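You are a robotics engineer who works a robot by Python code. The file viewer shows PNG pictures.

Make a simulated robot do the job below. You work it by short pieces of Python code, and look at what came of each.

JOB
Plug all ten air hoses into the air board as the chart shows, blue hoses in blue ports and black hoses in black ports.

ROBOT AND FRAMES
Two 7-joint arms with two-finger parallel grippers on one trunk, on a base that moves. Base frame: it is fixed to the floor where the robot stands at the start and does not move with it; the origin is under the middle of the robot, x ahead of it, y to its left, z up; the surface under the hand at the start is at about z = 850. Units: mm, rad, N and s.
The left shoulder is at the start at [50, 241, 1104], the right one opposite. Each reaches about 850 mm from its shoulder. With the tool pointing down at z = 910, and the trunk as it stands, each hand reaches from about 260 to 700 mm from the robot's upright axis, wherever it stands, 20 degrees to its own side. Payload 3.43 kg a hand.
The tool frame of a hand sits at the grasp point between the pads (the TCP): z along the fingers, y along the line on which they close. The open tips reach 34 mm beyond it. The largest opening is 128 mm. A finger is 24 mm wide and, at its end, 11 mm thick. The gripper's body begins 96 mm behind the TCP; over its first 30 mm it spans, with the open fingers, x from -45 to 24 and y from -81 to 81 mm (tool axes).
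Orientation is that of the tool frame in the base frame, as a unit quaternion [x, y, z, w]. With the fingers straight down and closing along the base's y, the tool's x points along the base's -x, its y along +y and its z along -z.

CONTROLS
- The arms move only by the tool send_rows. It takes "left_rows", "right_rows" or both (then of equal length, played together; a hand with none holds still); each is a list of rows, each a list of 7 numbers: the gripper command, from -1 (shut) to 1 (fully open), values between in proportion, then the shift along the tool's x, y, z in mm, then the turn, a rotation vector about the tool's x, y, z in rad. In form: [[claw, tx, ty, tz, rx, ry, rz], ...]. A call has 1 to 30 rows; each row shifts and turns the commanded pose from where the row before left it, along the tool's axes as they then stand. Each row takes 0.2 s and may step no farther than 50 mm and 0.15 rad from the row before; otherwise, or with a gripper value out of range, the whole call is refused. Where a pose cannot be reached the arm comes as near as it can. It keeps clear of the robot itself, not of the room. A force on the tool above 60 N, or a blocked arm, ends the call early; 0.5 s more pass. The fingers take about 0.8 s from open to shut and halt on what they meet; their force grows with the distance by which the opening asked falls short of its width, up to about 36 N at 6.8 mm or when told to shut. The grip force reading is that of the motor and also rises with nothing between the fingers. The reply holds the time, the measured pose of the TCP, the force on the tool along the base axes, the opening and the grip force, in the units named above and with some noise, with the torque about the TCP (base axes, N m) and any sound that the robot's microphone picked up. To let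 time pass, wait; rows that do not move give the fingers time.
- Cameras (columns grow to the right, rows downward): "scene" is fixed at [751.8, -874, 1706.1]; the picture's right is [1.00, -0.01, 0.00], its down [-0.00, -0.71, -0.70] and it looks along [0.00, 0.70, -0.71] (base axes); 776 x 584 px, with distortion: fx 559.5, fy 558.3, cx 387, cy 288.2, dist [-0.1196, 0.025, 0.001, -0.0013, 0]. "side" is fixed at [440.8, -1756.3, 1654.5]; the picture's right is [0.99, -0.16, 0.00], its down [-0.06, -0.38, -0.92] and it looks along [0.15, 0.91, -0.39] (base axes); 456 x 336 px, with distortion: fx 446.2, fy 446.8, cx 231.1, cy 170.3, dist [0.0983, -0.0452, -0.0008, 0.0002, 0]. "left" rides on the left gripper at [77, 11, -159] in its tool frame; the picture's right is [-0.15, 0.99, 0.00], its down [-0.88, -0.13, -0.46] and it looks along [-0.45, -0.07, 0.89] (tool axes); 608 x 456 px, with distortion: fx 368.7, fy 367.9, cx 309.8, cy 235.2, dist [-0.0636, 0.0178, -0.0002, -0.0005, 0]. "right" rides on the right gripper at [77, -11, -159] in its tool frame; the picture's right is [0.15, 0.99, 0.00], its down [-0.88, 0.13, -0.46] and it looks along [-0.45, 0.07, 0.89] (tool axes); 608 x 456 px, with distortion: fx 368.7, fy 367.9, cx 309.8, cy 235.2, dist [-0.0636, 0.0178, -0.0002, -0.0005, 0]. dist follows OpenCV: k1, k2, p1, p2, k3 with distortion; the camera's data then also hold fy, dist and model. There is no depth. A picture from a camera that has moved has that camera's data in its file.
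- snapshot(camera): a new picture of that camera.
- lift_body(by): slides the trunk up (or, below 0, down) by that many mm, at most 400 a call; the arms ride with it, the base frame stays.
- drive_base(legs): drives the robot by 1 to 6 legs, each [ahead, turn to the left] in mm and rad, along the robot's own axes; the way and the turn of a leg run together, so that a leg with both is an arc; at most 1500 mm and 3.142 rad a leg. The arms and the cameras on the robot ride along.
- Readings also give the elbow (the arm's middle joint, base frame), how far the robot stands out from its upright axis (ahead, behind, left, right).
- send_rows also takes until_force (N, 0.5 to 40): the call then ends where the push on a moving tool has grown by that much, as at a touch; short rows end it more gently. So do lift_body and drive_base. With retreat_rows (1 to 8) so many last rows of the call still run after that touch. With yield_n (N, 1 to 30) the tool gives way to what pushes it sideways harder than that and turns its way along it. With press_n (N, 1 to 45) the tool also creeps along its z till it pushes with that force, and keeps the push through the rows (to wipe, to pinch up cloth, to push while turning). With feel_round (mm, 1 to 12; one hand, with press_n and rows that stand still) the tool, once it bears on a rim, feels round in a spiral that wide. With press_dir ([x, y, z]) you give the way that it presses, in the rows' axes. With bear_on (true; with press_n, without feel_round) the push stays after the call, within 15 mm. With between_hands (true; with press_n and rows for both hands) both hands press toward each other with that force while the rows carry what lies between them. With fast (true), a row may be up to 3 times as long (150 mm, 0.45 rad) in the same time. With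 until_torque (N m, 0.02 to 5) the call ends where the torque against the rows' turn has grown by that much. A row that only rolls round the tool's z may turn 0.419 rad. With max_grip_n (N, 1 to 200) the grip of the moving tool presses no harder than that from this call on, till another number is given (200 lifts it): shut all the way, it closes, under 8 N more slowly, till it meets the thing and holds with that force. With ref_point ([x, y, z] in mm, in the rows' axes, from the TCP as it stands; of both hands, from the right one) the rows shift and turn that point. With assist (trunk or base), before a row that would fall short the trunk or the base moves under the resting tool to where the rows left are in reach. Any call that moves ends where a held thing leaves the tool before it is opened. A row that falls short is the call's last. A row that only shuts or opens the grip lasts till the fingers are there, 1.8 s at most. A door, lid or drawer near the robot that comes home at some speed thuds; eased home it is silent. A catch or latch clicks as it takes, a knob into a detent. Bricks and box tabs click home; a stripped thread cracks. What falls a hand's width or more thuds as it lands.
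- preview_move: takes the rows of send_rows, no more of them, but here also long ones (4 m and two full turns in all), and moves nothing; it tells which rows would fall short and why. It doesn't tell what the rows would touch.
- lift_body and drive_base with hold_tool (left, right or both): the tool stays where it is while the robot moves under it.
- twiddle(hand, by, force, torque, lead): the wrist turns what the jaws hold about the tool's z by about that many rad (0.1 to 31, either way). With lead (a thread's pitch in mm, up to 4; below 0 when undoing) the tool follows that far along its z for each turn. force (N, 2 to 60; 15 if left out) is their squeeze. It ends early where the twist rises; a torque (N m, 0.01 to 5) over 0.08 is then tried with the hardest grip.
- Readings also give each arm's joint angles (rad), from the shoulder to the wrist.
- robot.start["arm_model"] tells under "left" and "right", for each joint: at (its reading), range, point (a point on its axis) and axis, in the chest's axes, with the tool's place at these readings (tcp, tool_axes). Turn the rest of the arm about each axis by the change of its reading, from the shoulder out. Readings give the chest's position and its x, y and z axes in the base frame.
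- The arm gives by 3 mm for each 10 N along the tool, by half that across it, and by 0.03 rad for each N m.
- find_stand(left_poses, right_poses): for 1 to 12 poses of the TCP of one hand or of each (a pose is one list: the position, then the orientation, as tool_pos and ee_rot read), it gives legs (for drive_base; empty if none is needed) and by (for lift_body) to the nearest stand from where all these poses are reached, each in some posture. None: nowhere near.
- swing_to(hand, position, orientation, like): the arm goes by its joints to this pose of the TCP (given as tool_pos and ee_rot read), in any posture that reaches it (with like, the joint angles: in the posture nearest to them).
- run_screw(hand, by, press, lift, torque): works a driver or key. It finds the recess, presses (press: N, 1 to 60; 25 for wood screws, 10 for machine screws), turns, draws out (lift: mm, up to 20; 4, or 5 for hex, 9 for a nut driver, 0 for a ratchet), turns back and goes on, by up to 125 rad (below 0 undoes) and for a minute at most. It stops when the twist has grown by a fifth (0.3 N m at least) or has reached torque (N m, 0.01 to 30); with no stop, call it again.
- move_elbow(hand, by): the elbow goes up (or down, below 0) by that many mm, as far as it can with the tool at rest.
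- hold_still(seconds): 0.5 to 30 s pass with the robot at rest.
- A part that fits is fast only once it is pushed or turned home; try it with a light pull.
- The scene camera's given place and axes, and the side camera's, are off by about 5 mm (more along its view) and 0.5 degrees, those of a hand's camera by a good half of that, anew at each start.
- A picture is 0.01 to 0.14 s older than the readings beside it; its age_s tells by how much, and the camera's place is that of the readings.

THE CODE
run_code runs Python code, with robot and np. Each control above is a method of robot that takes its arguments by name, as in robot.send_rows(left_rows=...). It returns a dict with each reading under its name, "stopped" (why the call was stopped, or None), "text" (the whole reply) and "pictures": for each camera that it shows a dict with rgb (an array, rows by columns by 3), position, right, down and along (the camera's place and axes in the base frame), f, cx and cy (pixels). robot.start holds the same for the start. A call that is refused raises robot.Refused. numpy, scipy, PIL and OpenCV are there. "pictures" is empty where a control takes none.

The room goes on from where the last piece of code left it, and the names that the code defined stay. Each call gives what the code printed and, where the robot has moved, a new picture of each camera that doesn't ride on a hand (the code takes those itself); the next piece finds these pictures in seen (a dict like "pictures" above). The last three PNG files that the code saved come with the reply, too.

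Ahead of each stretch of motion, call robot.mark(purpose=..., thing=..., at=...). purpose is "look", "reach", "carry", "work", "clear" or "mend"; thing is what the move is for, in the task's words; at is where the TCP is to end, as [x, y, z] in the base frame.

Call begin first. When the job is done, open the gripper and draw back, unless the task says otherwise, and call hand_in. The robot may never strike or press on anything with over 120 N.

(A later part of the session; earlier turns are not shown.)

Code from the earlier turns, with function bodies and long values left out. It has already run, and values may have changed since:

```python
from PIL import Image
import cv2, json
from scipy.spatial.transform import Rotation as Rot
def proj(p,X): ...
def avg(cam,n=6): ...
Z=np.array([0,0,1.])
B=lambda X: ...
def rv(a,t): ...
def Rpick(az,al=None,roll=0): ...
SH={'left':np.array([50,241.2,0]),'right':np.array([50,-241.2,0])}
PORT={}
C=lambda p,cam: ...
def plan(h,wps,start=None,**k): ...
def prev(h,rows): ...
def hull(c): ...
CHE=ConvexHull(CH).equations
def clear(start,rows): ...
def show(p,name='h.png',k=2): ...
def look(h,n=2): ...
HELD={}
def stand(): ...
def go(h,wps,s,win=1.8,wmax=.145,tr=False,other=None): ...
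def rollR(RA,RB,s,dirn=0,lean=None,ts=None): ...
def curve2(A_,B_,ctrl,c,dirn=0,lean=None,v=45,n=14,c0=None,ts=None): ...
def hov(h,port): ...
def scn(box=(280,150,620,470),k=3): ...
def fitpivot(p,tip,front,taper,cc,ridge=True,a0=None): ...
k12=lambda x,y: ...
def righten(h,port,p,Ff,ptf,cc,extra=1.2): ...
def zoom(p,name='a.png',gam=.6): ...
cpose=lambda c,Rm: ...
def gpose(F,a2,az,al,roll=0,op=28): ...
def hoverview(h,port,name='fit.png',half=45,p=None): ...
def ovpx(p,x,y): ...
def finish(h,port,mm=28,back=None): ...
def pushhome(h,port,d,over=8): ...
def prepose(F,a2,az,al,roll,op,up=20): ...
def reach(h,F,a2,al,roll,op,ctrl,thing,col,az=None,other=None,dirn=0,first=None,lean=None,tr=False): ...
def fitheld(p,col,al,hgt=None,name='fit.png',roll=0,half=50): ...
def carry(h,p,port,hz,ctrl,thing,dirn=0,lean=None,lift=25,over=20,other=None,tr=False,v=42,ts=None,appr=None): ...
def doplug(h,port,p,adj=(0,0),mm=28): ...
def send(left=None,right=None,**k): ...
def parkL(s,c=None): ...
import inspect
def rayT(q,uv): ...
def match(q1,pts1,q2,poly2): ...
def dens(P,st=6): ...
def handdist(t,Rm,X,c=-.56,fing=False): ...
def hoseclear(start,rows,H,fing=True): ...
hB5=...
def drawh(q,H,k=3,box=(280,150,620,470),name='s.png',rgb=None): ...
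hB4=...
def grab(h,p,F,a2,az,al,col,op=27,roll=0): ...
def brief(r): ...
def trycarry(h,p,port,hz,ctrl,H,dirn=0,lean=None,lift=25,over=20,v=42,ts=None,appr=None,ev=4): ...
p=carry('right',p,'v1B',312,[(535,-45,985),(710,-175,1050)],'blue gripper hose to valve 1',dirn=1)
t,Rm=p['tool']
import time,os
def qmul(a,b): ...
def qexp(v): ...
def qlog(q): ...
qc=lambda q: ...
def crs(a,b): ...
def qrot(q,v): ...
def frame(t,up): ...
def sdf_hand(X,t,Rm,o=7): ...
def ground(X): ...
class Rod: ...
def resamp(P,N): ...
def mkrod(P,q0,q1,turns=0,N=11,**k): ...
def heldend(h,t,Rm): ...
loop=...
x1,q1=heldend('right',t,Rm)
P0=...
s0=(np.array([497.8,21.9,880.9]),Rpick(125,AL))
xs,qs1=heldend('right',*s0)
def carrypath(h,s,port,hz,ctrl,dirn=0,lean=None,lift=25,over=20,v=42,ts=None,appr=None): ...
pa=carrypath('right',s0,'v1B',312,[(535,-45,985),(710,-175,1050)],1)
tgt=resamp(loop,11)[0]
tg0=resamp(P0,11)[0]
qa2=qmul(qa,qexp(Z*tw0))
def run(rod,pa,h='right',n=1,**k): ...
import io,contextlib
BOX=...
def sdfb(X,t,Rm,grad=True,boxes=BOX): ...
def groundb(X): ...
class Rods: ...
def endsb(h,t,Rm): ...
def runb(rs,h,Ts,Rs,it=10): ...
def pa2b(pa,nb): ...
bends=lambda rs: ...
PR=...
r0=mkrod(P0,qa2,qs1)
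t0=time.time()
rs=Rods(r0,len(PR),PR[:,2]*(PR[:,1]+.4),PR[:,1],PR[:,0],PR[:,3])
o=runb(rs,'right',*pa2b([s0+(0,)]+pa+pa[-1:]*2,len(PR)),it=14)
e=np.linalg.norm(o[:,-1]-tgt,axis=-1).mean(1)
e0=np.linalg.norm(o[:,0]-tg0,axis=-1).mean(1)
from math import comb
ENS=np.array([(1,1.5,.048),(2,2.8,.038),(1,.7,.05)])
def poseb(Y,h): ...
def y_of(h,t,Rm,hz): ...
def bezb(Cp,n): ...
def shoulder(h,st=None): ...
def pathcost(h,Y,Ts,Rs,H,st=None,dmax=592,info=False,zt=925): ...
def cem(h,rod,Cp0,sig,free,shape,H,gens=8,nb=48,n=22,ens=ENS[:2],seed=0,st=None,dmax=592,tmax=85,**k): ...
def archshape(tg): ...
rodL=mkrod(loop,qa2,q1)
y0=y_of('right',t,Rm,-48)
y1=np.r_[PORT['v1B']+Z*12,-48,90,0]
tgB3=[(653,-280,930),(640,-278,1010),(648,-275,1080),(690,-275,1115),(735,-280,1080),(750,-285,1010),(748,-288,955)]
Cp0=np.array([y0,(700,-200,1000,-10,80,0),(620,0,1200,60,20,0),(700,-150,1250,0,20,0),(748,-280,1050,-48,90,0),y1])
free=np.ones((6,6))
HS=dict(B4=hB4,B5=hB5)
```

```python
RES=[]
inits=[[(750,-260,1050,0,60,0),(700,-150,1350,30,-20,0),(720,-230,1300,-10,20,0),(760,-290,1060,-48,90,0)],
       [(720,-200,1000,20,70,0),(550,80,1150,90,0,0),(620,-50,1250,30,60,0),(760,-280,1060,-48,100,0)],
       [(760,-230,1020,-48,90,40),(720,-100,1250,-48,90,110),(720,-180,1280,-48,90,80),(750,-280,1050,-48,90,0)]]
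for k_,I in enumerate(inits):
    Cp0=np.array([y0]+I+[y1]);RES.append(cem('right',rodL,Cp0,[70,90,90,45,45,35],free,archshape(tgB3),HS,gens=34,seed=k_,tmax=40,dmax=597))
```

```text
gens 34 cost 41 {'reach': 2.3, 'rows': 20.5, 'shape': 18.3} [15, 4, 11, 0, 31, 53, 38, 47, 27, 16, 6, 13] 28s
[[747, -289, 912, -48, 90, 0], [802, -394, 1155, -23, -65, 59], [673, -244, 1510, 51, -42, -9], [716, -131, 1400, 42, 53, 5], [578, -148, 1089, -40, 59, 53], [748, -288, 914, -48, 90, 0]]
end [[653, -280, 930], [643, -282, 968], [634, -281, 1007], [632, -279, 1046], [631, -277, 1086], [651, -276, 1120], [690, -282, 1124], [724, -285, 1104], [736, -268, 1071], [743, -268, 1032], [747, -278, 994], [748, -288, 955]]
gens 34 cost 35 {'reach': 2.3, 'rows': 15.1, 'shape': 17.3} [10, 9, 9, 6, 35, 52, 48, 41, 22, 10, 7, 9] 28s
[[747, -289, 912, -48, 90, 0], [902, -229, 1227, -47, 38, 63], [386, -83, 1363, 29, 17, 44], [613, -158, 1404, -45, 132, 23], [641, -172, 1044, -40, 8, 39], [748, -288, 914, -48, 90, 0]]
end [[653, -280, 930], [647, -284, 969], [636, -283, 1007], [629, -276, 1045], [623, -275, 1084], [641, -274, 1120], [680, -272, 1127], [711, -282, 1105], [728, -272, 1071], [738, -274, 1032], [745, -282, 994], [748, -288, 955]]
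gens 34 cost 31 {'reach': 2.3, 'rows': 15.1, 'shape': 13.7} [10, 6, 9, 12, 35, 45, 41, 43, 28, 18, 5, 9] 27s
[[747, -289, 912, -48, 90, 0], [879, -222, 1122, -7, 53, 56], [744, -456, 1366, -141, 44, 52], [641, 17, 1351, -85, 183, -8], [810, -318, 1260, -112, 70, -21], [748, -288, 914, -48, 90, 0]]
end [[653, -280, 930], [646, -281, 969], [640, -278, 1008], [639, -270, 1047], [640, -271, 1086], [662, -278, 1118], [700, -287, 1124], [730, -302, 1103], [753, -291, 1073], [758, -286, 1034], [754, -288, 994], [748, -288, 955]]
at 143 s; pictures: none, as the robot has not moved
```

```python
print(np.round(bezb(RES[2][0][None],11)[0]).astype(int))
free4=np.ones((5,6));free4[0]=free4[-1]=0
R4=[]
for k_,I in enumerate([[(800,-270,1250,-48,60,50),(690,-200,1450,-70,100,30),(760,-270,1200,-70,100,0)],[(780,-280,1250,-48,90,70),(740,-260,1450,-48,90,20),(750,-285,1200,-48,90,0)]]):
    R4.append(cem('right',rodL,np.array([y0]+I+[y1]),[50,60,70,30,30,30],free4,archshape(tgB3),HS,gens=30,seed=k_,tmax=40,dmax=600,ens=ENS))
    print(np.round(bezb(R4[-1][0][None],11)[0]).astype(int))
```

```text
[[ 747 -289  912  -48   90    0]
 [ 787 -276 1008  -41   76   21]
 [ 796 -279 1099  -50   70   32]
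 [ 787 -279 1176  -64   72   35]
 [ 768 -268 1234  -78   80   32]
 [ 750 -249 1270  -89   91   24]
 [ 739 -231 1281  -95  100   14]
 [ 737 -222 1266  -96  105    4]
 [ 743 -229 1224  -92  103   -4]
 [ 754 -251 1153  -84   97   -8]
 [ 761 -279 1052  -71   89   -7]
 [ 748 -288  914  -48   90    0]]
gens 30 cost 25 {'rows': 12.4, 'shape': 13.1} [16, 10, 13, 11, 30, 44, 45, 46, 29, 17, 4, 10] 33s
[[747, -289, 912, -48, 90, 0], [944, -266, 1165, -62, 45, 51], [654, -202, 1478, -135, 164, -66], [782, -160, 1229, -73, 72, 38], [748, -288, 914, -48, 90, 0]]
end [[653, -280, 930], [642, -282, 968], [635, -279, 1007], [635, -269, 1045], [639, -267, 1084], [661, -269, 1117], [700, -271, 1124], [731, -286, 1104], [750, -274, 1072], [755, -273, 1033], [752, -282, 994], [748, -288, 955]]
[[ 747 -289  912  -48   90    0]
 [ 797 -279 1005  -56   81   11]
 [ 814 -266 1094  -66   82   12]
 [ 810 -251 1171  -76   88    8]
 [ 795 -237 1228  -84   95    3]
 [ 778 -224 1261  -89  100   -1]
 [ 764 -214 1267  -90  103   -2]
 [ 755 -210 1244  -87  102    0]
 [ 752 -213 1194  -80   97    4]
 [ 753 -225 1120  -70   92    8]
 [ 754 -249 1024  -59   88    8]
 [ 748 -288  914  -48   90    0]]
gens 30 cost 26 {'rows': 12.6, 'shape': 13.0} [13, 9, 11, 12, 30, 43, 44, 42, 25, 14, 3, 8] 33s
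[[747, -289, 912, -48, 90, 0], [903, -238, 1170, -91, 105, 62], [744, -315, 1455, -92, 71, -34], [752, -146, 1243, -110, 125, -12], [748, -288, 914, -48, 90, 0]]
end [[653, -280, 930], [644, -281, 968], [639, -276, 1007], [640, -267, 1046], [642, -266, 1085], [664, -271, 1118], [702, -278, 1127], [733, -292, 1106], [752, -283, 1073], [756, -280, 1034], [753, -285, 995], [748, -288, 955]]
[[ 747 -289  912  -48   90    0]
 [ 789 -276 1006  -62   93   15]
 [ 809 -269 1093  -72   94   20]
 [ 812 -265 1168  -80   94   17]
 [ 805 -261 1224  -86   94   11]
 [ 793 -254 1256  -90   94    3]
 [ 779 -246 1263  -91   96   -3]
 [ 767 -237 1243  -91   99   -8]
 [ 758 -232 1195  -87  101   -9]
 [ 752 -234 1122  -79  102   -8]
 [ 749 -250 1027  -67   99   -4]
 [ 748 -288  914  -48   90    0]]
at 143 s; pictures: none, as the robot has not moved
```

```python
def runb(rs,h,Ts,Rs,it=10):
    out=[];rs.bh=[]
    for k in range(Ts.shape[1]):rs.step(*endsb(h,Ts[:,k],Rs[:,k]),Ts[:,k],Rs[:,k],it);out.append(rs.pts());rs.bh.append(bends(rs))
    rs.bh=np.stack(rs.bh,1);return np.stack(out,1)
def simY(h,rod,Y,ens=ENS,show_=True,ev=3):
    Ts,Rs=poseb(np.repeat(Y[None],len(ens),0),h);rs=Rods(rod,len(ens),ens[:,2]*(ens[:,1]+.4),ens[:,1],ens[:,0],435);o=runb(rs,h,Ts,Rs,12)
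    if show_:
        for k in range(0,len(Y),ev):print(np.round(Y[k]).astype(int).tolist(),rs.bh[0,k].astype(int).tolist(),np.round(o[0,k,3::3][:3]).astype(int).tolist())
        for i in range(len(ens)):print('end',np.round(o[i,-1,1:-1:1]).astype(int).tolist(),'bmax',int(rs.bh[i].max()))
    return o,rs
simY('right',rodL,bezb(R4[1][0][None],24)[0])
src=inspect.getsource(cem).replace("tot=sum(c.values())","c['bmax']=np.maximum(rs.bh[:,3:].max(2)-BM[0],0).max(1).reshape(nb,ne).mean(1)*.5;tot=sum(c.values())");exec(src);CEMSRC=src;BM=[85]
R5=[]
for k_,I in enumerate([[(850,-240,1200,-48,60,70),(700,-250,1450,-60,20,40),(750,-200,1250,-70,90,20)],[(830,-200,1150,0,40,50),(700,-150,1400,0,0,30),(720,-200,1250,-40,80,20)]]):
    R5.append(cem('right',rodL,np.array([y0]+I+[y1]),[50,60,70,35,35,35],free4,archshape(tgB3),HS,gens=32,seed=k_,tmax=40,dmax=600,ens=ENS))
    print(np.round(bezb(R5[-1][0][None],11)[0]).astype(int))
```

```text
[747, -289, 912, -48, 90, 0] [14, 31, 34, 43, 29, 40, 44, 58, 59, 42, 29, 92] [[725, -305, 1003], [768, -387, 955], [701, -347, 933]]
[799, -273, 1040, -66, 94, 18] [12, 17, 16, 37, 29, 40, 65, 84, 59, 42, 29, 92] [[706, -285, 1032], [772, -363, 1056], [735, -315, 1035]]
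[812, -266, 1151, -79, 94, 18] [11, 14, 11, 25, 15, 33, 65, 142, 59, 40, 29, 102] [[696, -276, 1038], [748, -315, 1129], [747, -284, 1134]]
[804, -260, 1229, -87, 94, 10] [2, 11, 10, 23, 10, 18, 6, 20, 14, 30, 28, 72] [[662, -258, 1045], [663, -261, 1161], [720, -259, 1261]]
[786, -250, 1263, -91, 95, 0] [2, 11, 10, 23, 9, 12, 4, 16, 9, 28, 28, 99] [[671, -259, 1044], [677, -259, 1161], [716, -253, 1271]]
[768, -238, 1247, -91, 98, -7] [3, 11, 10, 23, 9, 12, 5, 17, 16, 29, 29, 95] [[661, -256, 1044], [657, -253, 1162], [699, -245, 1269]]
[756, -231, 1179, -85, 101, -9] [11, 10, 10, 23, 10, 13, 19, 28, 22, 29, 29, 67] [[640, -258, 1045], [617, -258, 1159], [691, -247, 1242]]
[750, -242, 1065, -72, 100, -6] [16, 9, 10, 23, 11, 29, 42, 34, 22, 29, 27, 26] [[630, -264, 1044], [610, -271, 1156], [716, -254, 1171]]
[748, -288, 914, -48, 90, 0] [16, 9, 10, 15, 29, 43, 44, 33, 20, 15, 4, 4] [[632, -266, 1045], [693, -276, 1127], [751, -280, 1034]]
end [[642, -281, 968], [635, -276, 1007], [632, -266, 1045], [635, -265, 1084], [655, -269, 1117], [693, -276, 1127], [726, -285, 1108], [745, -283, 1073], [751, -280, 1034], [750, -285, 995]] bmax 161
end [[640, -280, 967], [634, -275, 1006], [636, -264, 1044], [636, -264, 1083], [657, -269, 1117], [696, -277, 1122], [721, -298, 1100], [744, -281, 1072], [750, -275, 1034], [749, -282, 995]] bmax 169
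end [[636, -280, 966], [617, -277, 1000], [598, -276, 1035], [589, -290, 1071], [603, -315, 1098], [637, -334, 1100], [671, -329, 1078], [693, -309, 1053], [717, -291, 1026], [738, -285, 993]] bmax 160
gens 32 cost 66 {'rows': 12.4, 'shape': 14.1, 'bmax': 39.6} [15, 10, 13, 12, 29, 43, 49, 53, 31, 13, 2, 10] 36s
[[747, -289, 912, -48, 90, 0], [866, -233, 1121, -78, 118, 47], [802, -202, 1497, -86, 69, 21], [742, -185, 1225, -108, 107, -13], [748, -288, 914, -48, 90, 0]]
end [[653, -280, 930], [642, -282, 968], [636, -279, 1007], [637, -269, 1045], [641, -267, 1085], [663, -269, 1117], [702, -272, 1125], [731, -290, 1104], [749, -275, 1073], [755, -276, 1033], [752, -282, 994], [748, -288, 955]]
[[ 747 -289  912  -48   90    0]
 [ 782 -270  994  -58   97   14]
 [ 801 -253 1079  -66   99   21]
 [ 809 -239 1157  -73   98   24]
 [ 809 -227 1217  -79   96   23]
 [ 801 -219 1254  -83   94   19]
 [ 790 -215 1263  -86   93   14]
 [ 778 -215 1243  -86   93    8]
 [ 765 -221 1195  -84   94    3]
 [ 755 -234 1120  -78   95   -1]
 [ 749 -256 1024  -66   94   -2]
 [ 748 -288  914  -48   90    0]]
gens 32 cost 54 {'rows': 21.0, 'shape': 32.7} [16, 8, 7, 29, 38, 51, 57, 47, 27, 19, 25, 25] 34s
[[747, -289, 912, -48, 90, 0], [1033, -367, 1119, 21, -66, 19], [617, -121, 1517, -1, -42, -74], [909, -361, 1378, 9, 33, 63], [748, -288, 914, -48, 90, 0]]
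end [[653, -280, 930], [642, -277, 968], [635, -269, 1006], [629, -256, 1043], [620, -263, 1081], [630, -287, 1111], [657, -315, 1112], [673, -331, 1080], [681, -316, 1044], [703, -296, 1018], [731, -287, 991], [748, -288, 956]]
[[ 747 -289  912  -48   90    0]
 [ 820 -303  995  -27   42    2]
 [ 847 -299 1084  -13    9   -1]
 [ 846 -286 1169   -4  -10   -6]
 [ 832 -273 1241    0  -18   -9]
 [ 817 -265 1292    1  -16   -9]
 [ 806 -264 1315    0   -8   -5]
 [ 801 -271 1307   -3    7    2]
 [ 802 -284 1263   -9   26   10]
 [ 800 -297 1183  -18   47   16]
 [ 787 -301 1066  -30   69   14]
 [ 748 -288  914  -48   90    0]]
at 143 s; pictures: none, as the robot has not moved
```

```python
def elev(Cp):
    m=len(Cp);return np.array([Cp[0]]+[Cp[i-1]*i/m+Cp[i]*(1-i/m) for i in range(1,m)]+[Cp[-1]])
BM[0]=92
R6=cem('right',rodL,elev(R5[1][0]),[45,50,50,25,30,30],free,archshape(tgB3),HS,gens=60,seed=3,tmax=80,dmax=600,ens=ENS,n=28)
o,rs=simY('right',rodL,bezb(R6[0][None],30)[0])
```

```text
gens 56 cost 47 {'rows': 20.5, 'shape': 26.9} [11, 8, 6, 22, 36, 50, 56, 49, 29, 22, 27, 17] 81s
[[747, -289, 912, -48, 90, 0], [997, -469, 1000, -12, -29, 37], [797, -249, 1340, 34, -30, -65], [658, -179, 1432, 8, 17, 14], [957, -276, 1300, -14, 70, 93], [748, -288, 914, -48, 90, 0]]
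end [[653, -280, 930], [646, -278, 969], [641, -271, 1008], [638, -260, 1045], [632, -264, 1084], [645, -283, 1117], [676, -308, 1121], [694, -326, 1091], [697, -316, 1053], [712, -295, 1023], [736, -286, 993], [748, -288, 956]]
[747, -289, 912, -48, 90, 0] [14, 31, 34, 43, 29, 40, 44, 58, 59, 42, 29, 92] [[725, -305, 1003], [768, -387, 955], [701, -347, 933]]
[832, -344, 977, -30, 41, 7] [14, 28, 16, 35, 17, 27, 44, 63, 68, 42, 28, 77] [[718, -306, 1018], [770, -404, 1041], [753, -382, 975]]
[856, -349, 1065, -14, 13, 3] [14, 22, 9, 33, 14, 19, 44, 66, 71, 42, 28, 66] [[709, -302, 1029], [748, -392, 1090], [776, -385, 1027]]
[847, -326, 1156, -1, 0, -2] [13, 13, 5, 31, 12, 16, 43, 68, 73, 42, 26, 65] [[695, -293, 1039], [717, -365, 1128], [779, -365, 1095]]
[825, -295, 1232, 5, -1, -2] [9, 9, 5, 30, 11, 13, 39, 65, 69, 37, 23, 67] [[682, -281, 1044], [687, -333, 1149], [764, -333, 1164]]
[807, -268, 1283, 6, 8, 5] [5, 8, 6, 27, 9, 10, 34, 55, 55, 28, 23, 70] [[673, -270, 1046], [669, -300, 1159], [742, -295, 1217]]
[801, -252, 1298, 2, 23, 17] [5, 9, 7, 24, 8, 9, 30, 45, 41, 23, 25, 79] [[672, -263, 1045], [666, -276, 1162], [733, -268, 1242]]
[809, -250, 1272, -7, 41, 30] [3, 9, 7, 24, 9, 12, 35, 45, 39, 22, 27, 80] [[665, -261, 1046], [656, -273, 1162], [733, -266, 1233]]
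[819, -260, 1201, -18, 60, 38] [7, 8, 6, 24, 10, 27, 46, 48, 38, 22, 27, 68] [[645, -260, 1046], [628, -280, 1157], [726, -277, 1191]]
[810, -276, 1082, -32, 77, 31] [13, 8, 6, 24, 14, 43, 54, 51, 36, 22, 27, 50] [[631, -262, 1045], [615, -292, 1147], [715, -291, 1123]]
[748, -288, 914, -48, 90, 0] [11, 8, 6, 22, 33, 51, 56, 49, 30, 22, 27, 17] [[637, -259, 1045], [678, -304, 1122], [712, -295, 1023]]
end [[645, -278, 969], [641, -270, 1007], [637, -259, 1045], [633, -263, 1084], [647, -280, 1117], [678, -304, 1122], [695, -324, 1092], [697, -316, 1053], [712, -295, 1023], [736, -286, 993]] bmax 92
end [[653, -278, 969], [664, -269, 1006], [679, -255, 1040], [685, -251, 1079], [705, -261, 1112], [736, -283, 1120], [739, -313, 1094], [720, -310, 1060], [726, -286, 1029], [744, -280, 994]] bmax 100
end [[646, -271, 968], [638, -257, 1004], [628, -242, 1039], [625, -239, 1078], [639, -252, 1113], [669, -277, 1122], [696, -297, 1102], [713, -300, 1066], [729, -292, 1031], [745, -288, 995]] bmax 91
at 143 s; pictures: none, as the robot has not moved
```

```python
CEMSRC=CEMSRC.replace("max(1)-400,0)*3","max(1)-TAUT[0],0)*3");exec(CEMSRC);TAUT=[418];BM[0]=95
I=[(860,-330,1050,-20,10,10),(760,-280,1400,10,-60,-10),(680,-240,1520,0,-10,0),(850,-260,1300,-20,90,30)]
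R7=cem('right',rodL,np.array([y0]+I+[y1]),[45,50,50,25,30,30],free,archshape(tgB3),HS,gens=60,seed=4,tmax=80,dmax=600,ens=ENS,n=28)
o,rs=simY('right',rodL,bezb(R7[0][None],30)[0])
```

```text
gens 59 cost 43 {'rows': 19.2, 'shape': 23.6} [13, 6, 6, 17, 36, 51, 57, 46, 20, 18, 25, 11] 81s
[[747, -289, 912, -48, 90, 0], [962, -404, 1061, -10, -28, 29], [848, -321, 1438, 29, -8, -20], [628, -226, 1424, 24, 1, 23], [948, -306, 1254, -63, 112, 76], [748, -288, 914, -48, 90, 0]]
end [[653, -280, 930], [643, -280, 968], [637, -276, 1007], [631, -268, 1046], [624, -272, 1084], [637, -288, 1118], [671, -307, 1124], [694, -320, 1095], [702, -308, 1058], [720, -290, 1027], [741, -284, 994], [748, -288, 956]]
[747, -289, 912, -48, 90, 0] [14, 31, 34, 43, 29, 40, 44, 58, 59, 42, 29, 92] [[725, -305, 1003], [768, -387, 955], [701, -347, 933]]
[824, -328, 1004, -30, 43, 8] [14, 24, 12, 35, 21, 34, 44, 73, 66, 42, 28, 82] [[713, -303, 1024], [766, -394, 1054], [749, -366, 995]]
[851, -340, 1109, -13, 17, 9] [13, 18, 7, 32, 15, 22, 44, 82, 72, 42, 28, 73] [[703, -298, 1034], [741, -381, 1103], [777, -363, 1059]]
[845, -333, 1205, -2, 6, 9] [13, 12, 5, 30, 12, 14, 41, 80, 70, 37, 23, 73] [[694, -293, 1039], [716, -360, 1133], [784, -350, 1136]]
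[826, -317, 1277, 4, 7, 12] [11, 9, 6, 27, 9, 10, 34, 66, 56, 27, 22, 73] [[687, -287, 1043], [696, -335, 1150], [766, -330, 1205]]
[806, -300, 1313, 2, 17, 17] [9, 8, 6, 23, 7, 8, 26, 45, 36, 19, 23, 77] [[682, -281, 1044], [685, -308, 1159], [742, -305, 1249]]
[798, -288, 1311, -6, 33, 25] [8, 8, 7, 22, 7, 7, 24, 37, 28, 17, 25, 87] [[679, -277, 1045], [681, -293, 1162], [733, -290, 1260]]
[802, -283, 1268, -20, 54, 33] [2, 8, 7, 22, 7, 12, 37, 41, 27, 17, 27, 80] [[658, -273, 1048], [642, -288, 1163], [720, -285, 1241]]
[812, -285, 1186, -35, 75, 35] [11, 7, 7, 22, 8, 28, 49, 44, 26, 17, 27, 67] [[638, -269, 1047], [614, -288, 1157], [717, -289, 1195]]
[806, -290, 1067, -47, 90, 26] [15, 6, 6, 22, 13, 45, 56, 48, 25, 17, 27, 48] [[629, -269, 1045], [612, -295, 1148], [719, -296, 1126]]
[748, -288, 914, -48, 90, 0] [14, 7, 6, 17, 33, 52, 57, 46, 22, 17, 25, 11] [[631, -268, 1045], [672, -306, 1125], [719, -291, 1027]]
end [[643, -280, 968], [636, -276, 1007], [631, -268, 1045], [624, -272, 1084], [638, -286, 1119], [672, -306, 1125], [694, -319, 1095], [701, -308, 1058], [719, -291, 1027], [740, -285, 994]] bmax 92
end [[649, -279, 969], [655, -273, 1008], [666, -261, 1044], [669, -258, 1084], [689, -266, 1117], [723, -282, 1129], [736, -308, 1102], [724, -302, 1065], [733, -283, 1031], [747, -280, 995]] bmax 107
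end [[646, -271, 968], [639, -258, 1005], [630, -243, 1040], [626, -238, 1079], [643, -249, 1114], [674, -271, 1123], [703, -289, 1104], [723, -292, 1069], [738, -289, 1033], [749, -288, 995]] bmax 91
at 143 s; pictures: none, as the robot has not moved
```

```python
def rowsY(h,Y,s,v=42,c=-1,win=1.8,pre=[],post_=[]):
    Ts,Rs=poseb(Y,h);return plan(h,pre+[(a,b,c,v) for a,b in zip(Ts[1:],Rs[1:])]+post_,start=s,win=win,wmax=.148)
def runrows(h,rows,s,H=None,other=None):
    clear(s,rows)
    if H:hoseclear(s,rows,H)
    if 'every row is in reach' not in prev(h,rows)['text']:raise RuntimeError('not in reach')
    a={h:rows}
    if other is not None:a['left' if h=='right' else 'right']=other
    return send(**a)
Yf=bezb(R7[0][None],30)[0];Yu=Yf[:17];s=p['tool'];rows=rowsY('right',Yu,s)
robot.mark(purpose='mend',thing='loop in the blue gripper hose',at=B(poseb(Yu[-1:],'right')[0][0]).tolist())
r=runrows('right',rows,s,HS);p=look('right');show(p)
qs=scn((300,20,620,380),3);sd=avg('side',3);Image.fromarray(cv2.resize(sd['rgb'][50:220,190:320],None,fx=7,fy=7,interpolation=cv2.INTER_CUBIC)).save('a.png')
```

```text
max u 920 min z 928.1 chart 154
hose clearance {'B4': (63, 'body', 1), 'B5': (26, 'body', 1)}
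18 rows: every row is in reach
t 147.1 []
   right [ 770.1 -307.8 1352. ] F [ 0.3  0.1 -0.3] open 14.4 q [2.44, 0.33, -1.92, 0.87, -1.18, 1.53, 1.09] elb [ 520.2 -598.7 1396.1]
at 147 s; pictures: scene, side, h.png, s.png, a.png
```

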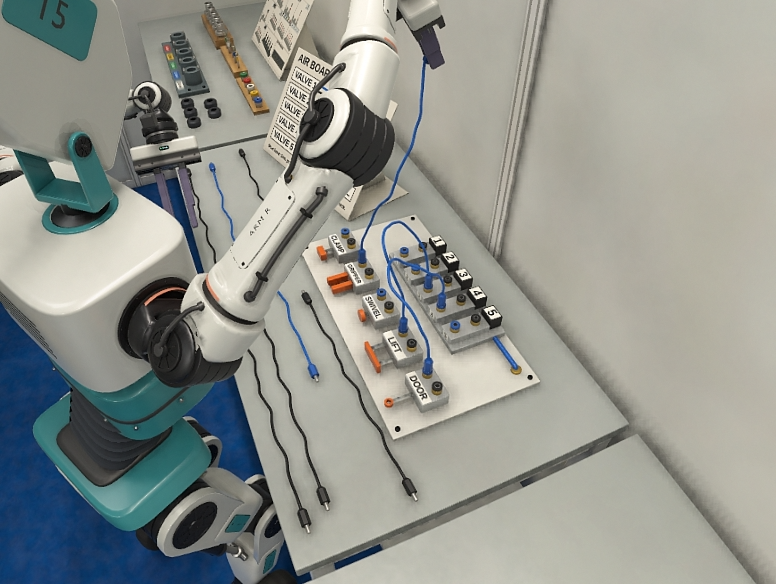

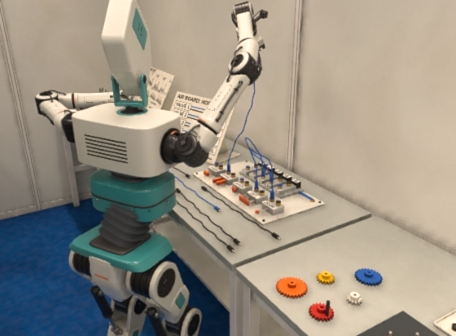

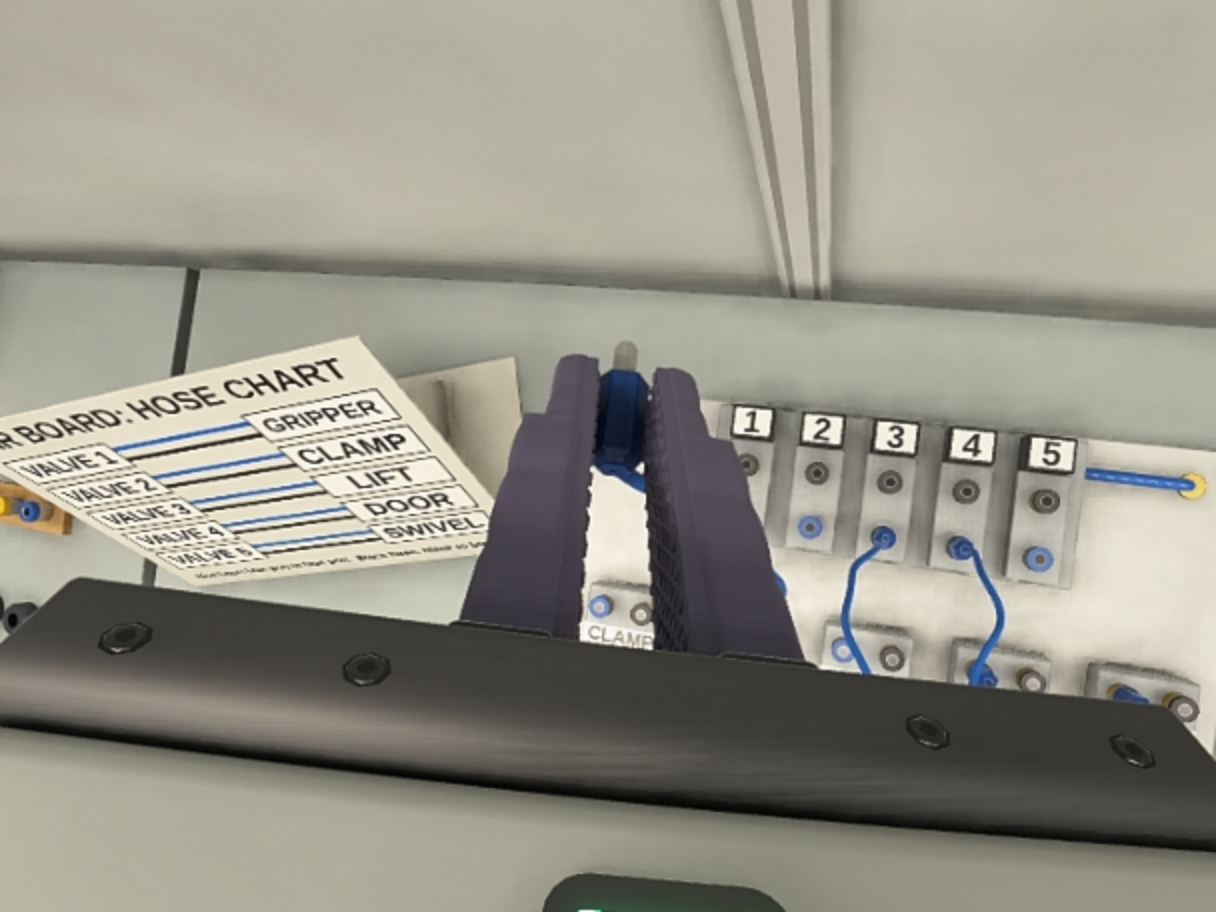

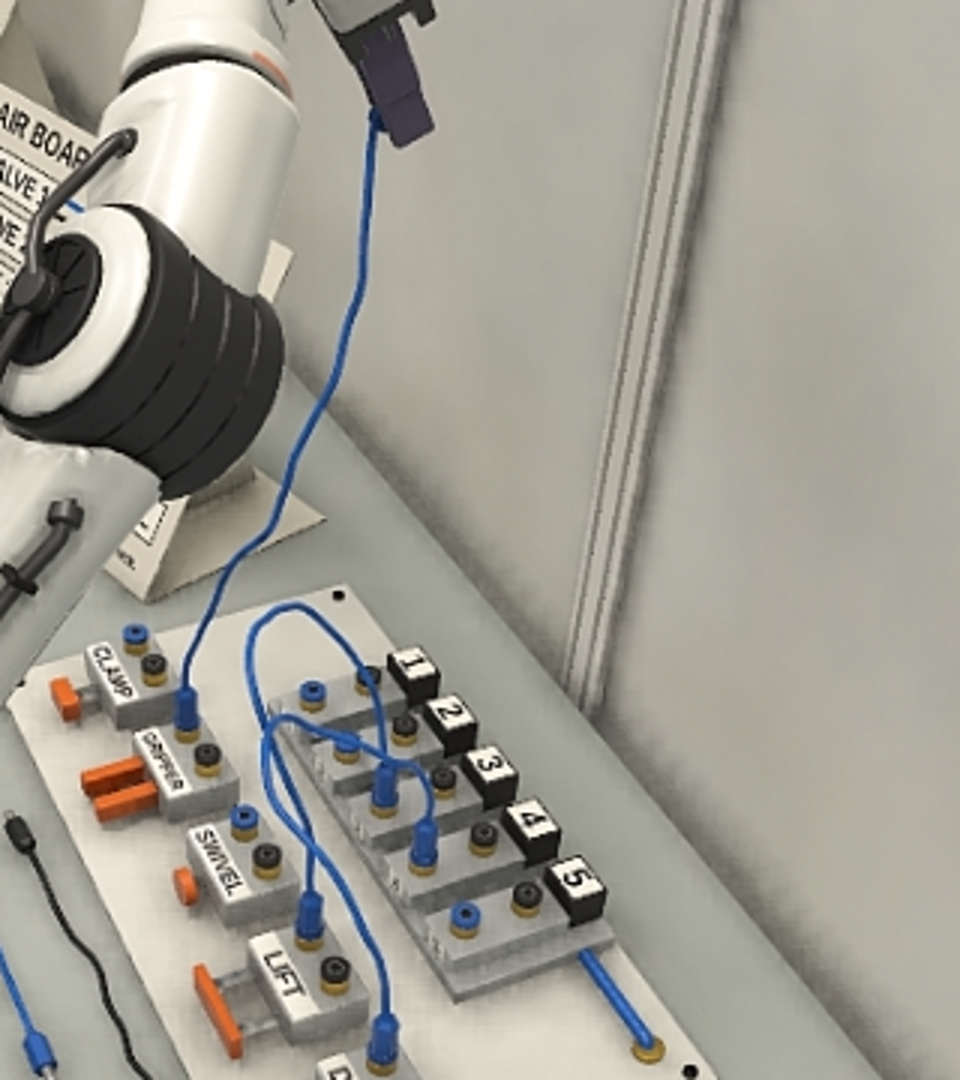

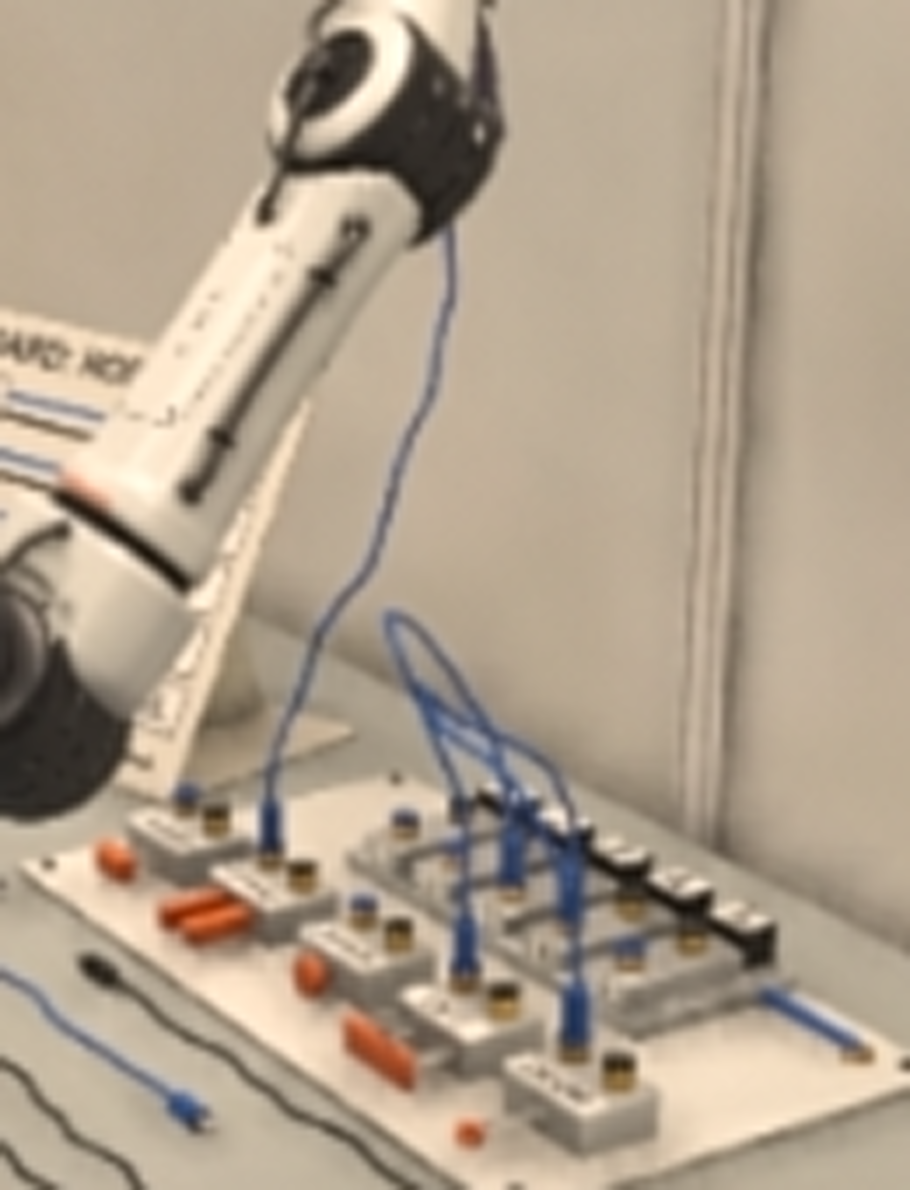

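```python
qd=C(sd,'side');zs=lambda P,k,o:(np.array(P,float)+.5)/k-.5+o
sp=zs([(270,800),(280,740),(300,690),(322,630),(348,595),(372,565),(390,510),(405,450),(428,400),(442,345),(452,285),(450,230)],7,(190,50))
m=match(qs,zs([(190,660),(212,615),(232,565),(270,533),(295,460),(330,385),(358,295),(366,230)],3,(300,20)),qd,sp)
t,Rm=p['tool'];x1,q1=heldend('right',t,Rm);print('tail',x1,np.linalg.norm(x1-[653,-280,930]))
Pn=np.r_[[[653,-280,930]],m,[x1]];rodU=mkrod(Pn,qa2,q1);print(np.round(np.degrees(rodU.joints()[0])).astype(int).tolist())
```

```text
[363.  239.7] -> [ 584.5 -470.7 1129.3] e 0.2
[370.3 224.7] -> [ 568.2 -543.4 1219.4] e 0.1
[377. 208.] -> [ 682.3 -295.3 1039.2] e 0.0
[389.7 197.3] -> [ 688.  -341.8 1094.7] e 0.1
[398. 173.] -> [ 801.5 -135.2  990.1] e 0.2
[409.7 148. ] -> [983.9 174.7 837.7] e 0.0
[419. 118.] -> [ 742.  -338.4 1242.5] e 0.3
[421.7  96.3] -> [ 756.5 -316.4 1269.3] e 0.6
tail [ 765.7 -299.7 1329.9] 415.9179784993084
len 2448 twist 116
[[4, 47, 9], [-6, -2, 10], [-105, -125, 2], [5, 29, 9], [-2, -17, 10], [-5, -6, 10], [6, 4, 10], [49, 164, 1], [5, 3, 10], [8, -8, 10], [39, -52, 9], [-42, -92, 7]]
at 147 s; pictures: none, as the robot has not moved
```

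```python
def tri2(q1,u1,q2,u2):
    o,d=rayT(q1,u1);o2,d2=rayT(q2,u2);s=np.linalg.lstsq(np.c_[d,-d2],o2-o,rcond=None)[0];a=o+s[0]*d;b=o2+s[1]*d2;return (a+b)/2,np.linalg.norm(a-b)
A_=zs([(187,690),(192,655),(232,566),(268,535),(293,462),(330,385),(358,295)],3,(300,20));B_=zs([(270,805),(274,760),(321,632),(370,570),(398,475),(428,400),(450,295)],7,(190,50))
m=[]
for a,b in zip(A_,B_):
    x,e=tri2(qs,a,qd,b);m.append(x);print(x,'%.1f'%e)
Pn=np.r_[[[653,-280,930]],m[1:],[x1]];rodU=mkrod(Pn,qa2,q1);print(np.round(np.degrees(rodU.joints()[0])).astype(int).tolist())
```

```text
[ 652.6 -284.8  932. ] 0.6
[ 658.4 -280.8  958.9] 0.1
[ 679.8 -300.5 1042.9] 0.6
[ 688.3 -338.8 1090.9] 0.5
[ 697.9 -352.1 1149.9] 0.8
[ 727.7 -337.6 1186.5] 1.4
[ 737.9 -345.1 1247. ] 1.2
len 472 twist 17
[[-11, -3, 1], [-5, 5, 1], [-6, 16, 1], [-1, 15, 1], [11, -12, 1], [-7, -32, 1], [-13, -18, 1], [21, 30, 1], [10, 4, 1], [-5, -31, 1], [-13, -41, 1], [-64, -19, 1]]
at 147 s; pictures: none, as the robot has not moved
```

```python
def onchord(q,uv,a,b):
    o,d=rayT(q,uv);s=np.linalg.lstsq(np.c_[d,a-b],a-o,rcond=None)[0];return o+s[0]*d
a0=np.array([653,-280,930.]);m=np.array([onchord(qs,u,a0,x1) for u in A_[1:]]);m+=np.sin(np.pi*(m[:,2:]-930)/400)*np.array([0,-12,8])
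Pn=np.r_[[a0],m,[x1]];print(np.round(Pn));rodU=mkrod(Pn,qa2,q1);print(np.round(np.degrees(rodU.joints()[0])).astype(int).tolist())
def rstep(s,x1,q1,t=None,Rm=None,it=10):
    th0=s.joints()[0];s.q1=q1;N=s.N;nb=s.nb;jw=np.ones((nb,N+1,1));jw[:,-1,0]=s.ft;K=np.stack([s.kt*0+1,s.kt*0+1,s.kt],1)[:,None]*jw;fr=s.fr[:,None,None]*jw;sc=(1+s.fr)[:,None];kp=.02*sc;gz=None
    for i in range(it):
        th,Q=s.joints();d=th-th0;n=np.sqrt((d*d).sum(-1,keepdims=True)+max(s.eps,.1*.45**i)**2);m=th*K+fr*d/n;c=(1+s.kt[:,None])/2+(fr/n)[...,0]
        a=np.sqrt((th*th).sum(-1,keepdims=True))+1e-6;tm=crs(th,m);M=qrot(Q[:,:-1],m+.5*tm+(1-a/2/np.tan(a/2))/a**2*crs(th,tm));G=M[:,:-1]-M[:,1:]
        dv=s.seg();X=s.x0[:,None]+s.W@dv
        if gz is None:gz=groundb(X);gz=np.where(gz-X[...,2]>14,0,gz)
        pen=gz-X[...,2];nrm=np.zeros_like(X);nrm[...,2]=1
        if t is not None:
            sd_,gn=sdfb(X,t,Rm);sd_[:,-1]=50;mk=3-sd_>pen;pen=np.where(mk,3-sd_,pen);nrm=np.where(mk[...,None],gn,nrm)
        kc=.004*sc*(pen>0);Fx=-(kc*pen)[...,None]*nrm;Fx[:,2::3,2]+=(s.g/s.l)[:,None];r=X[:,-1]-x1;Fx[:,-1]+=kp*r+s.lam
        G=G+crs(dv,s.W.T@Fx);H=np.einsum('bij,kl->bikjl',(s.D.T*c[:,None,:])@s.D+np.eye(N)*(.6*sc[...,None]),np.eye(3)).reshape(nb,3*N,3*N)
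        J=crs(dv[:,None],np.eye(3)[None,:,None]).reshape(nb,3,3*N);H+=J.transpose(0,2,1)@(J*kp[...,None])
        if kc.any():
            A=(crs(dv[:,None],nrm[:,:,None])*s.W[None,:,:,None]).reshape(nb,-1,3*N);H+=A.transpose(0,2,1)@(A*kc[...,None])
        w=-np.linalg.solve(H,G.reshape(nb,-1,1));w*=np.minimum(1,.3/(np.abs(w).max(1,keepdims=True)+1e-9))
        s.q=qmul(qexp(w.reshape(nb,N,3)),s.q)
    s.q/=np.linalg.norm(s.q,axis=-1,keepdims=True);s.miss=np.linalg.norm(s.pts()[:,-1]-x1,axis=1)
Rods.step=rstep;Rods.ft=1.
def mkrods(rod,E,L=428):
    rs=Rods(rod,len(E),E[:,2]*(E[:,1]+.4),E[:,1],E[:,0],L);rs.ft=E[:,3];return rs
# refit on both observations
PR=np.array([(kt,fr,gr,ft) for kt in (.5,1,2.5) for fr in (.3,.7,1.5,3) for gr in (.02,.035,.05,.07) for ft in (.35,.6,1)])
rs=mkrods(r0,PR);o=runb(rs,'right',*pa2b([s0+(0,)]+pa+pa[-1:]*2,len(PR)),it=14);e=np.linalg.norm(o[:,-1]-tgt,axis=-1).mean(1);b1=bends(rs)
rs=mkrods(rodL,PR);Ts,Rs=poseb(np.repeat(np.r_[Yu,Yu[-1:]][None],len(PR),0),'right');o2=runb(rs,'right',Ts,Rs,14);tgU=resamp(Pn,11)[0]
e2=np.linalg.norm(proj(qs,B(o2[:,-1].reshape(-1,3))).reshape(len(PR),-1,2)-proj(qs,B(tgU)),axis=-1).mean(1)*1.5;e3=np.linalg.norm(o2[:,0]-tgt,axis=-1).mean(1)
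for i in np.argsort(e+2*e2+e3)[:16]:print(PR[i].tolist(),'e %.0f e2 %.0f e3 %.0f'%(e[i],e2[i],e3[i]),b1[i].astype(int).tolist(),bends(rs)[i].astype(int).tolist())
```

```text
[[ 653. -280.  930.]
 [ 659. -283.  960.]
 [ 686. -296. 1038.]
 [ 707. -308. 1065.]
 [ 722. -312. 1120.]
 [ 742. -318. 1174.]
 [ 757. -318. 1230.]
 [ 766. -300. 1330.]]
len 427 twist -24
[[-12, 0, -2], [-4, 0, -2], [-15, 1, -2], [-10, 0, -2], [25, -2, -2], [-1, -1, -2], [-5, -2, -2], [9, -1, -2], [8, -1, -2], [6, 0, -2], [4, 0, -2], [-61, -87, -1]]
[2.5, 3.0, 0.02, 0.6] e 38 e2 15 e3 3 [28, 61, 40, 15, 4, 27, 79, 60, 32, 7, 5, 124] [11, 13, 8, 22, 6, 4, 23, 37, 31, 16, 20, 98]
[2.5, 3.0, 0.035, 1.0] e 36 e2 16 e3 3 [29, 60, 36, 10, 3, 37, 86, 47, 25, 23, 44, 110] [11, 11, 9, 20, 3, 6, 18, 34, 50, 25, 21, 90]
[1.0, 3.0, 0.05, 1.0] e 35 e2 17 e3 3 [34, 62, 35, 9, 6, 45, 81, 54, 18, 9, 55, 99] [11, 12, 7, 22, 6, 7, 24, 53, 31, 17, 22, 84]
[0.5, 1.5, 0.07, 1.0] e 35 e2 18 e3 3 [37, 46, 27, 11, 20, 69, 66, 45, 19, 72, 72, 74] [9, 8, 5, 20, 9, 10, 19, 33, 21, 16, 24, 79]
[0.5, 1.5, 0.05, 0.6] e 38 e2 17 e3 3 [42, 49, 32, 12, 9, 46, 63, 57, 31, 8, 19, 118] [9, 7, 3, 20, 11, 11, 17, 28, 20, 15, 24, 86]
[1.0, 1.5, 0.035, 0.6] e 40 e2 17 e3 3 [35, 50, 31, 11, 8, 41, 67, 56, 27, 7, 15, 120] [9, 8, 5, 20, 8, 8, 19, 28, 22, 14, 21, 92]
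[0.5, 3.0, 0.05, 1.0] e 41 e2 17 e3 3 [36, 61, 36, 10, 7, 49, 78, 47, 24, 10, 46, 102] [10, 11, 7, 23, 7, 9, 25, 61, 28, 17, 22, 82]
[2.5, 1.5, 0.035, 1.0] e 39 e2 19 e3 3 [39, 44, 30, 7, 9, 49, 77, 50, 26, 18, 62, 90] [11, 10, 9, 17, 4, 2, 21, 31, 29, 17, 22, 87]
[1.0, 1.5, 0.05, 1.0] e 40 e2 18 e3 3 [41, 53, 30, 10, 15, 66, 71, 44, 20, 22, 67, 76] [10, 9, 6, 20, 6, 6, 20, 31, 26, 15, 23, 82]
[2.5, 1.5, 0.02, 0.6] e 41 e2 17 e3 3 [32, 45, 34, 10, 5, 32, 70, 57, 29, 9, 14, 123] [11, 11, 8, 19, 6, 4, 20, 28, 25, 16, 18, 98]
[0.5, 1.5, 0.035, 0.6] e 43 e2 17 e3 3 [37, 45, 29, 12, 11, 44, 66, 51, 24, 5, 11, 118] [9, 7, 4, 20, 9, 10, 18, 28, 21, 15, 23, 88]
[1.0, 3.0, 0.02, 0.6] e 46 e2 16 e3 3 [34, 47, 28, 9, 7, 31, 79, 49, 21, 5, 4, 122] [10, 12, 7, 22, 8, 7, 23, 44, 28, 14, 23, 90]
[1.0, 0.7, 0.07, 0.6] e 39 e2 21 e3 3 [45, 45, 29, 12, 18, 45, 62, 52, 39, 22, 37, 109] [5, 2, 2, 14, 11, 11, 12, 14, 12, 9, 18, 85]
[0.5, 1.5, 0.02, 0.35] e 49 e2 16 e3 3 [37, 41, 25, 10, 10, 33, 65, 54, 24, 5, 4, 127] [9, 7, 3, 20, 10, 10, 17, 25, 19, 13, 22, 96]
[1.0, 0.7, 0.05, 0.6] e 36 e2 23 e3 3 [38, 40, 25, 10, 17, 46, 62, 51, 31, 16, 32, 107] [6, 3, 3, 14, 10, 10, 13, 16, 13, 8, 16, 85]
[0.5, 3.0, 0.02, 0.6] e 48 e2 17 e3 3 [35, 43, 27, 10, 8, 34, 79, 46, 18, 4, 4, 121] [10, 11, 6, 22, 8, 9, 23, 48, 27, 14, 24, 87]
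at 147 s; pictures: none, as the robot has not moved
```

```python
ENS=np.array([(1,1.5,.05,1),(2.5,3,.03,.8),(1,1.5,.035,.6),(1,.7,.05,.75)])
CEMSRC=CEMSRC.replace("rs=Rods(rod,nb*ne,E[:,2]*(E[:,1]+.4),E[:,1],E[:,0],435)","rs=mkrods(rod,E)");exec(CEMSRC)
def simY(h,rod,Y,ens=None,show_=True,ev=3):
    ens=ENS if ens is None else ens;Ts,Rs=poseb(np.repeat(Y[None],len(ens),0),h);rs=mkrods(rod,ens);o=runb(rs,h,Ts,Rs,12)
    if show_:
        if ev:
            for k in range(0,len(Y),ev):print(np.round(Y[k]).astype(int).tolist(),rs.bh[0,k].astype(int).tolist(),np.round(o[0,k,3::3][:3]).astype(int).tolist())
        for i in range(len(ens)):print('end',np.round(o[i,-1,2:-1:1]).astype(int).tolist(),'bend',int(rs.bh[i,-1].max()),'bmax',int(rs.bh[i].max()))
    return o,rs
yu=y_of('right',t,Rm,0);print(yu);BM[0]=110;R8=[]
for k_,I in enumerate([[(760,-280,1300,-30,70,10),(770,-270,1200,-50,100,0),(760,-280,1050,-48,95,0)],[(650,-200,1330,0,50,0),(700,-200,1200,-40,100,0),(770,-270,1050,-48,95,0)]]):
    R8.append(cem('right',rodU,np.array([yu]+I+[y1]),[50,50,40,25,25,25],free4,archshape(tgB3),HS,gens=36,seed=k_,tmax=42,dmax=600,ens=ENS,n=16))
    simY('right',rodU,bezb(R8[-1][0][None],18)[0])
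```

```text
[ 803.8 -294.5 1315.6   -0.    21.8   20. ]
gens 36 cost 59 {'rows': 12.6, 'shape': 46.8} [25, 1, 14, 26, 37, 31, 34, 34, 24, 14, 5, 24] 39s
[[804, -294, 1316, 0, 22, 20], [698, -270, 1356, -26, 132, 90], [733, -258, 1088, -74, 85, -4], [754, -155, 1078, -100, 102, -16], [748, -288, 914, -48, 90, 0]]
end [[653, -280, 930], [636, -279, 965], [619, -278, 1000], [611, -280, 1038], [620, -281, 1076], [646, -267, 1102], [681, -253, 1109], [718, -248, 1096], [741, -250, 1064], [750, -259, 1028], [750, -272, 991], [748, -288, 955]]
[804, -294, 1316, 0, 22, 20] [11, 3, 14, 10, 25, 1, 5, 8, 8, 5, 3, 106] [[687, -297, 1039], [730, -316, 1143], [761, -315, 1255]]
[754, -279, 1301, -20, 73, 44] [4, 2, 12, 10, 24, 1, 5, 5, 8, 20, 22, 89] [[658, -294, 1045], [669, -307, 1158], [682, -304, 1274]]
[735, -260, 1236, -43, 93, 37] [17, 1, 12, 9, 24, 2, 11, 25, 25, 22, 23, 64] [[628, -295, 1042], [609, -309, 1154], [646, -293, 1255]]
[735, -239, 1156, -62, 97, 18] [24, 0, 12, 9, 24, 7, 27, 35, 27, 22, 23, 50] [[612, -283, 1039], [582, -282, 1149], [654, -254, 1220]]
[742, -225, 1079, -74, 97, 2] [27, 0, 11, 10, 20, 18, 33, 37, 28, 22, 22, 40] [[607, -272, 1036], [593, -252, 1148], [689, -221, 1174]]
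[748, -233, 1005, -71, 95, -5] [27, 0, 12, 13, 24, 22, 34, 37, 28, 22, 18, 27] [[608, -271, 1036], [629, -242, 1141], [728, -218, 1116]]
[748, -288, 914, -48, 90, 0] [27, 1, 14, 28, 37, 25, 34, 36, 25, 14, 4, 25] [[610, -271, 1037], [685, -245, 1107], [753, -258, 1027]]
end [[619, -272, 999], [610, -271, 1037], [621, -270, 1075], [649, -257, 1098], [685, -245, 1107], [722, -243, 1095], [745, -248, 1064], [753, -258, 1027], [751, -271, 991]] bend 37 bmax 106
end [[635, -346, 967], [633, -383, 978], [636, -421, 986], [641, -443, 1018], [660, -414, 1035], [676, -380, 1024], [688, -346, 1010], [698, -311, 996], [717, -282, 978]] bend 89 bmax 111
end [[628, -306, 999], [624, -325, 1033], [632, -342, 1067], [652, -339, 1100], [686, -327, 1115], [720, -313, 1102], [739, -300, 1070], [746, -292, 1033], [750, -286, 994]] bend 41 bmax 111
end [[617, -279, 999], [606, -279, 1036], [615, -279, 1074], [643, -271, 1099], [681, -265, 1107], [718, -263, 1096], [744, -266, 1068], [755, -271, 1031], [755, -279, 993]] bend 36 bmax 104
gens 36 cost 55 {'rows': 17.4, 'shape': 36.8, 'bmax': 1.1} [28, 10, 9, 22, 49, 45, 37, 23, 9, 12, 12, 31] 39s
[[804, -294, 1316, 0, 22, 20], [759, -393, 1051, 130, 36, 60], [480, -111, 1235, -174, 98, 2], [721, -99, 1143, -93, 82, -40], [748, -288, 914, -48, 90, 0]]
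end [[653, -280, 930], [634, -281, 964], [610, -283, 994], [589, -290, 1027], [583, -294, 1065], [601, -278, 1095], [637, -265, 1101], [672, -260, 1084], [697, -259, 1055], [718, -261, 1022], [736, -271, 989], [748, -288, 955]]
[804, -294, 1316, 0, 22, 20] [11, 3, 14, 10, 25, 1, 5, 8, 8, 5, 3, 106] [[687, -297, 1039], [730, -316, 1143], [761, -315, 1255]]
[748, -308, 1201, 29, 37, 33] [41, 11, 14, 10, 25, 24, 38, 23, 8, 5, 1, 85] [[669, -369, 1001], [699, -448, 1072], [726, -389, 1166]]
[681, -260, 1165, -10, 57, 24] [40, 10, 14, 9, 27, 33, 41, 24, 8, 2, 19, 82] [[623, -360, 1007], [609, -421, 1094], [632, -335, 1165]]
[647, -201, 1151, -59, 73, 7] [37, 7, 13, 8, 26, 33, 36, 20, 4, 9, 36, 88] [[583, -309, 1018], [532, -319, 1112], [577, -232, 1171]]
[660, -171, 1118, -85, 83, -9] [38, 7, 11, 8, 27, 33, 36, 19, 5, 15, 42, 91] [[578, -281, 1018], [527, -259, 1110], [594, -178, 1156]]
[707, -196, 1042, -77, 87, -14] [38, 7, 11, 8, 33, 41, 37, 20, 6, 15, 41, 66] [[577, -280, 1018], [556, -251, 1113], [651, -188, 1114]]
[748, -288, 914, -48, 90, 0] [38, 6, 12, 25, 47, 46, 38, 20, 5, 13, 11, 33] [[579, -280, 1020], [628, -258, 1095], [714, -261, 1020]]
end [[602, -276, 989], [579, -280, 1020], [572, -282, 1058], [591, -268, 1089], [628, -258, 1095], [663, -258, 1078], [690, -258, 1050], [714, -261, 1020], [734, -271, 988]] bend 47 bmax 106
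end [[629, -308, 998], [623, -331, 1029], [623, -355, 1060], [633, -352, 1098], [666, -334, 1107], [691, -316, 1084], [703, -297, 1052], [714, -279, 1020], [730, -270, 985]] bend 62 bmax 116
end [[625, -300, 1000], [615, -317, 1033], [615, -332, 1069], [631, -325, 1104], [666, -311, 1115], [698, -299, 1097], [716, -288, 1065], [729, -279, 1029], [741, -276, 992]] bend 47 bmax 112
end [[608, -273, 992], [589, -265, 1026], [592, -254, 1063], [617, -239, 1087], [655, -230, 1094], [692, -231, 1082], [720, -240, 1056], [737, -254, 1024], [746, -271, 990]] bend 40 bmax 104
at 147 s; pictures: none, as the robot has not moved
```

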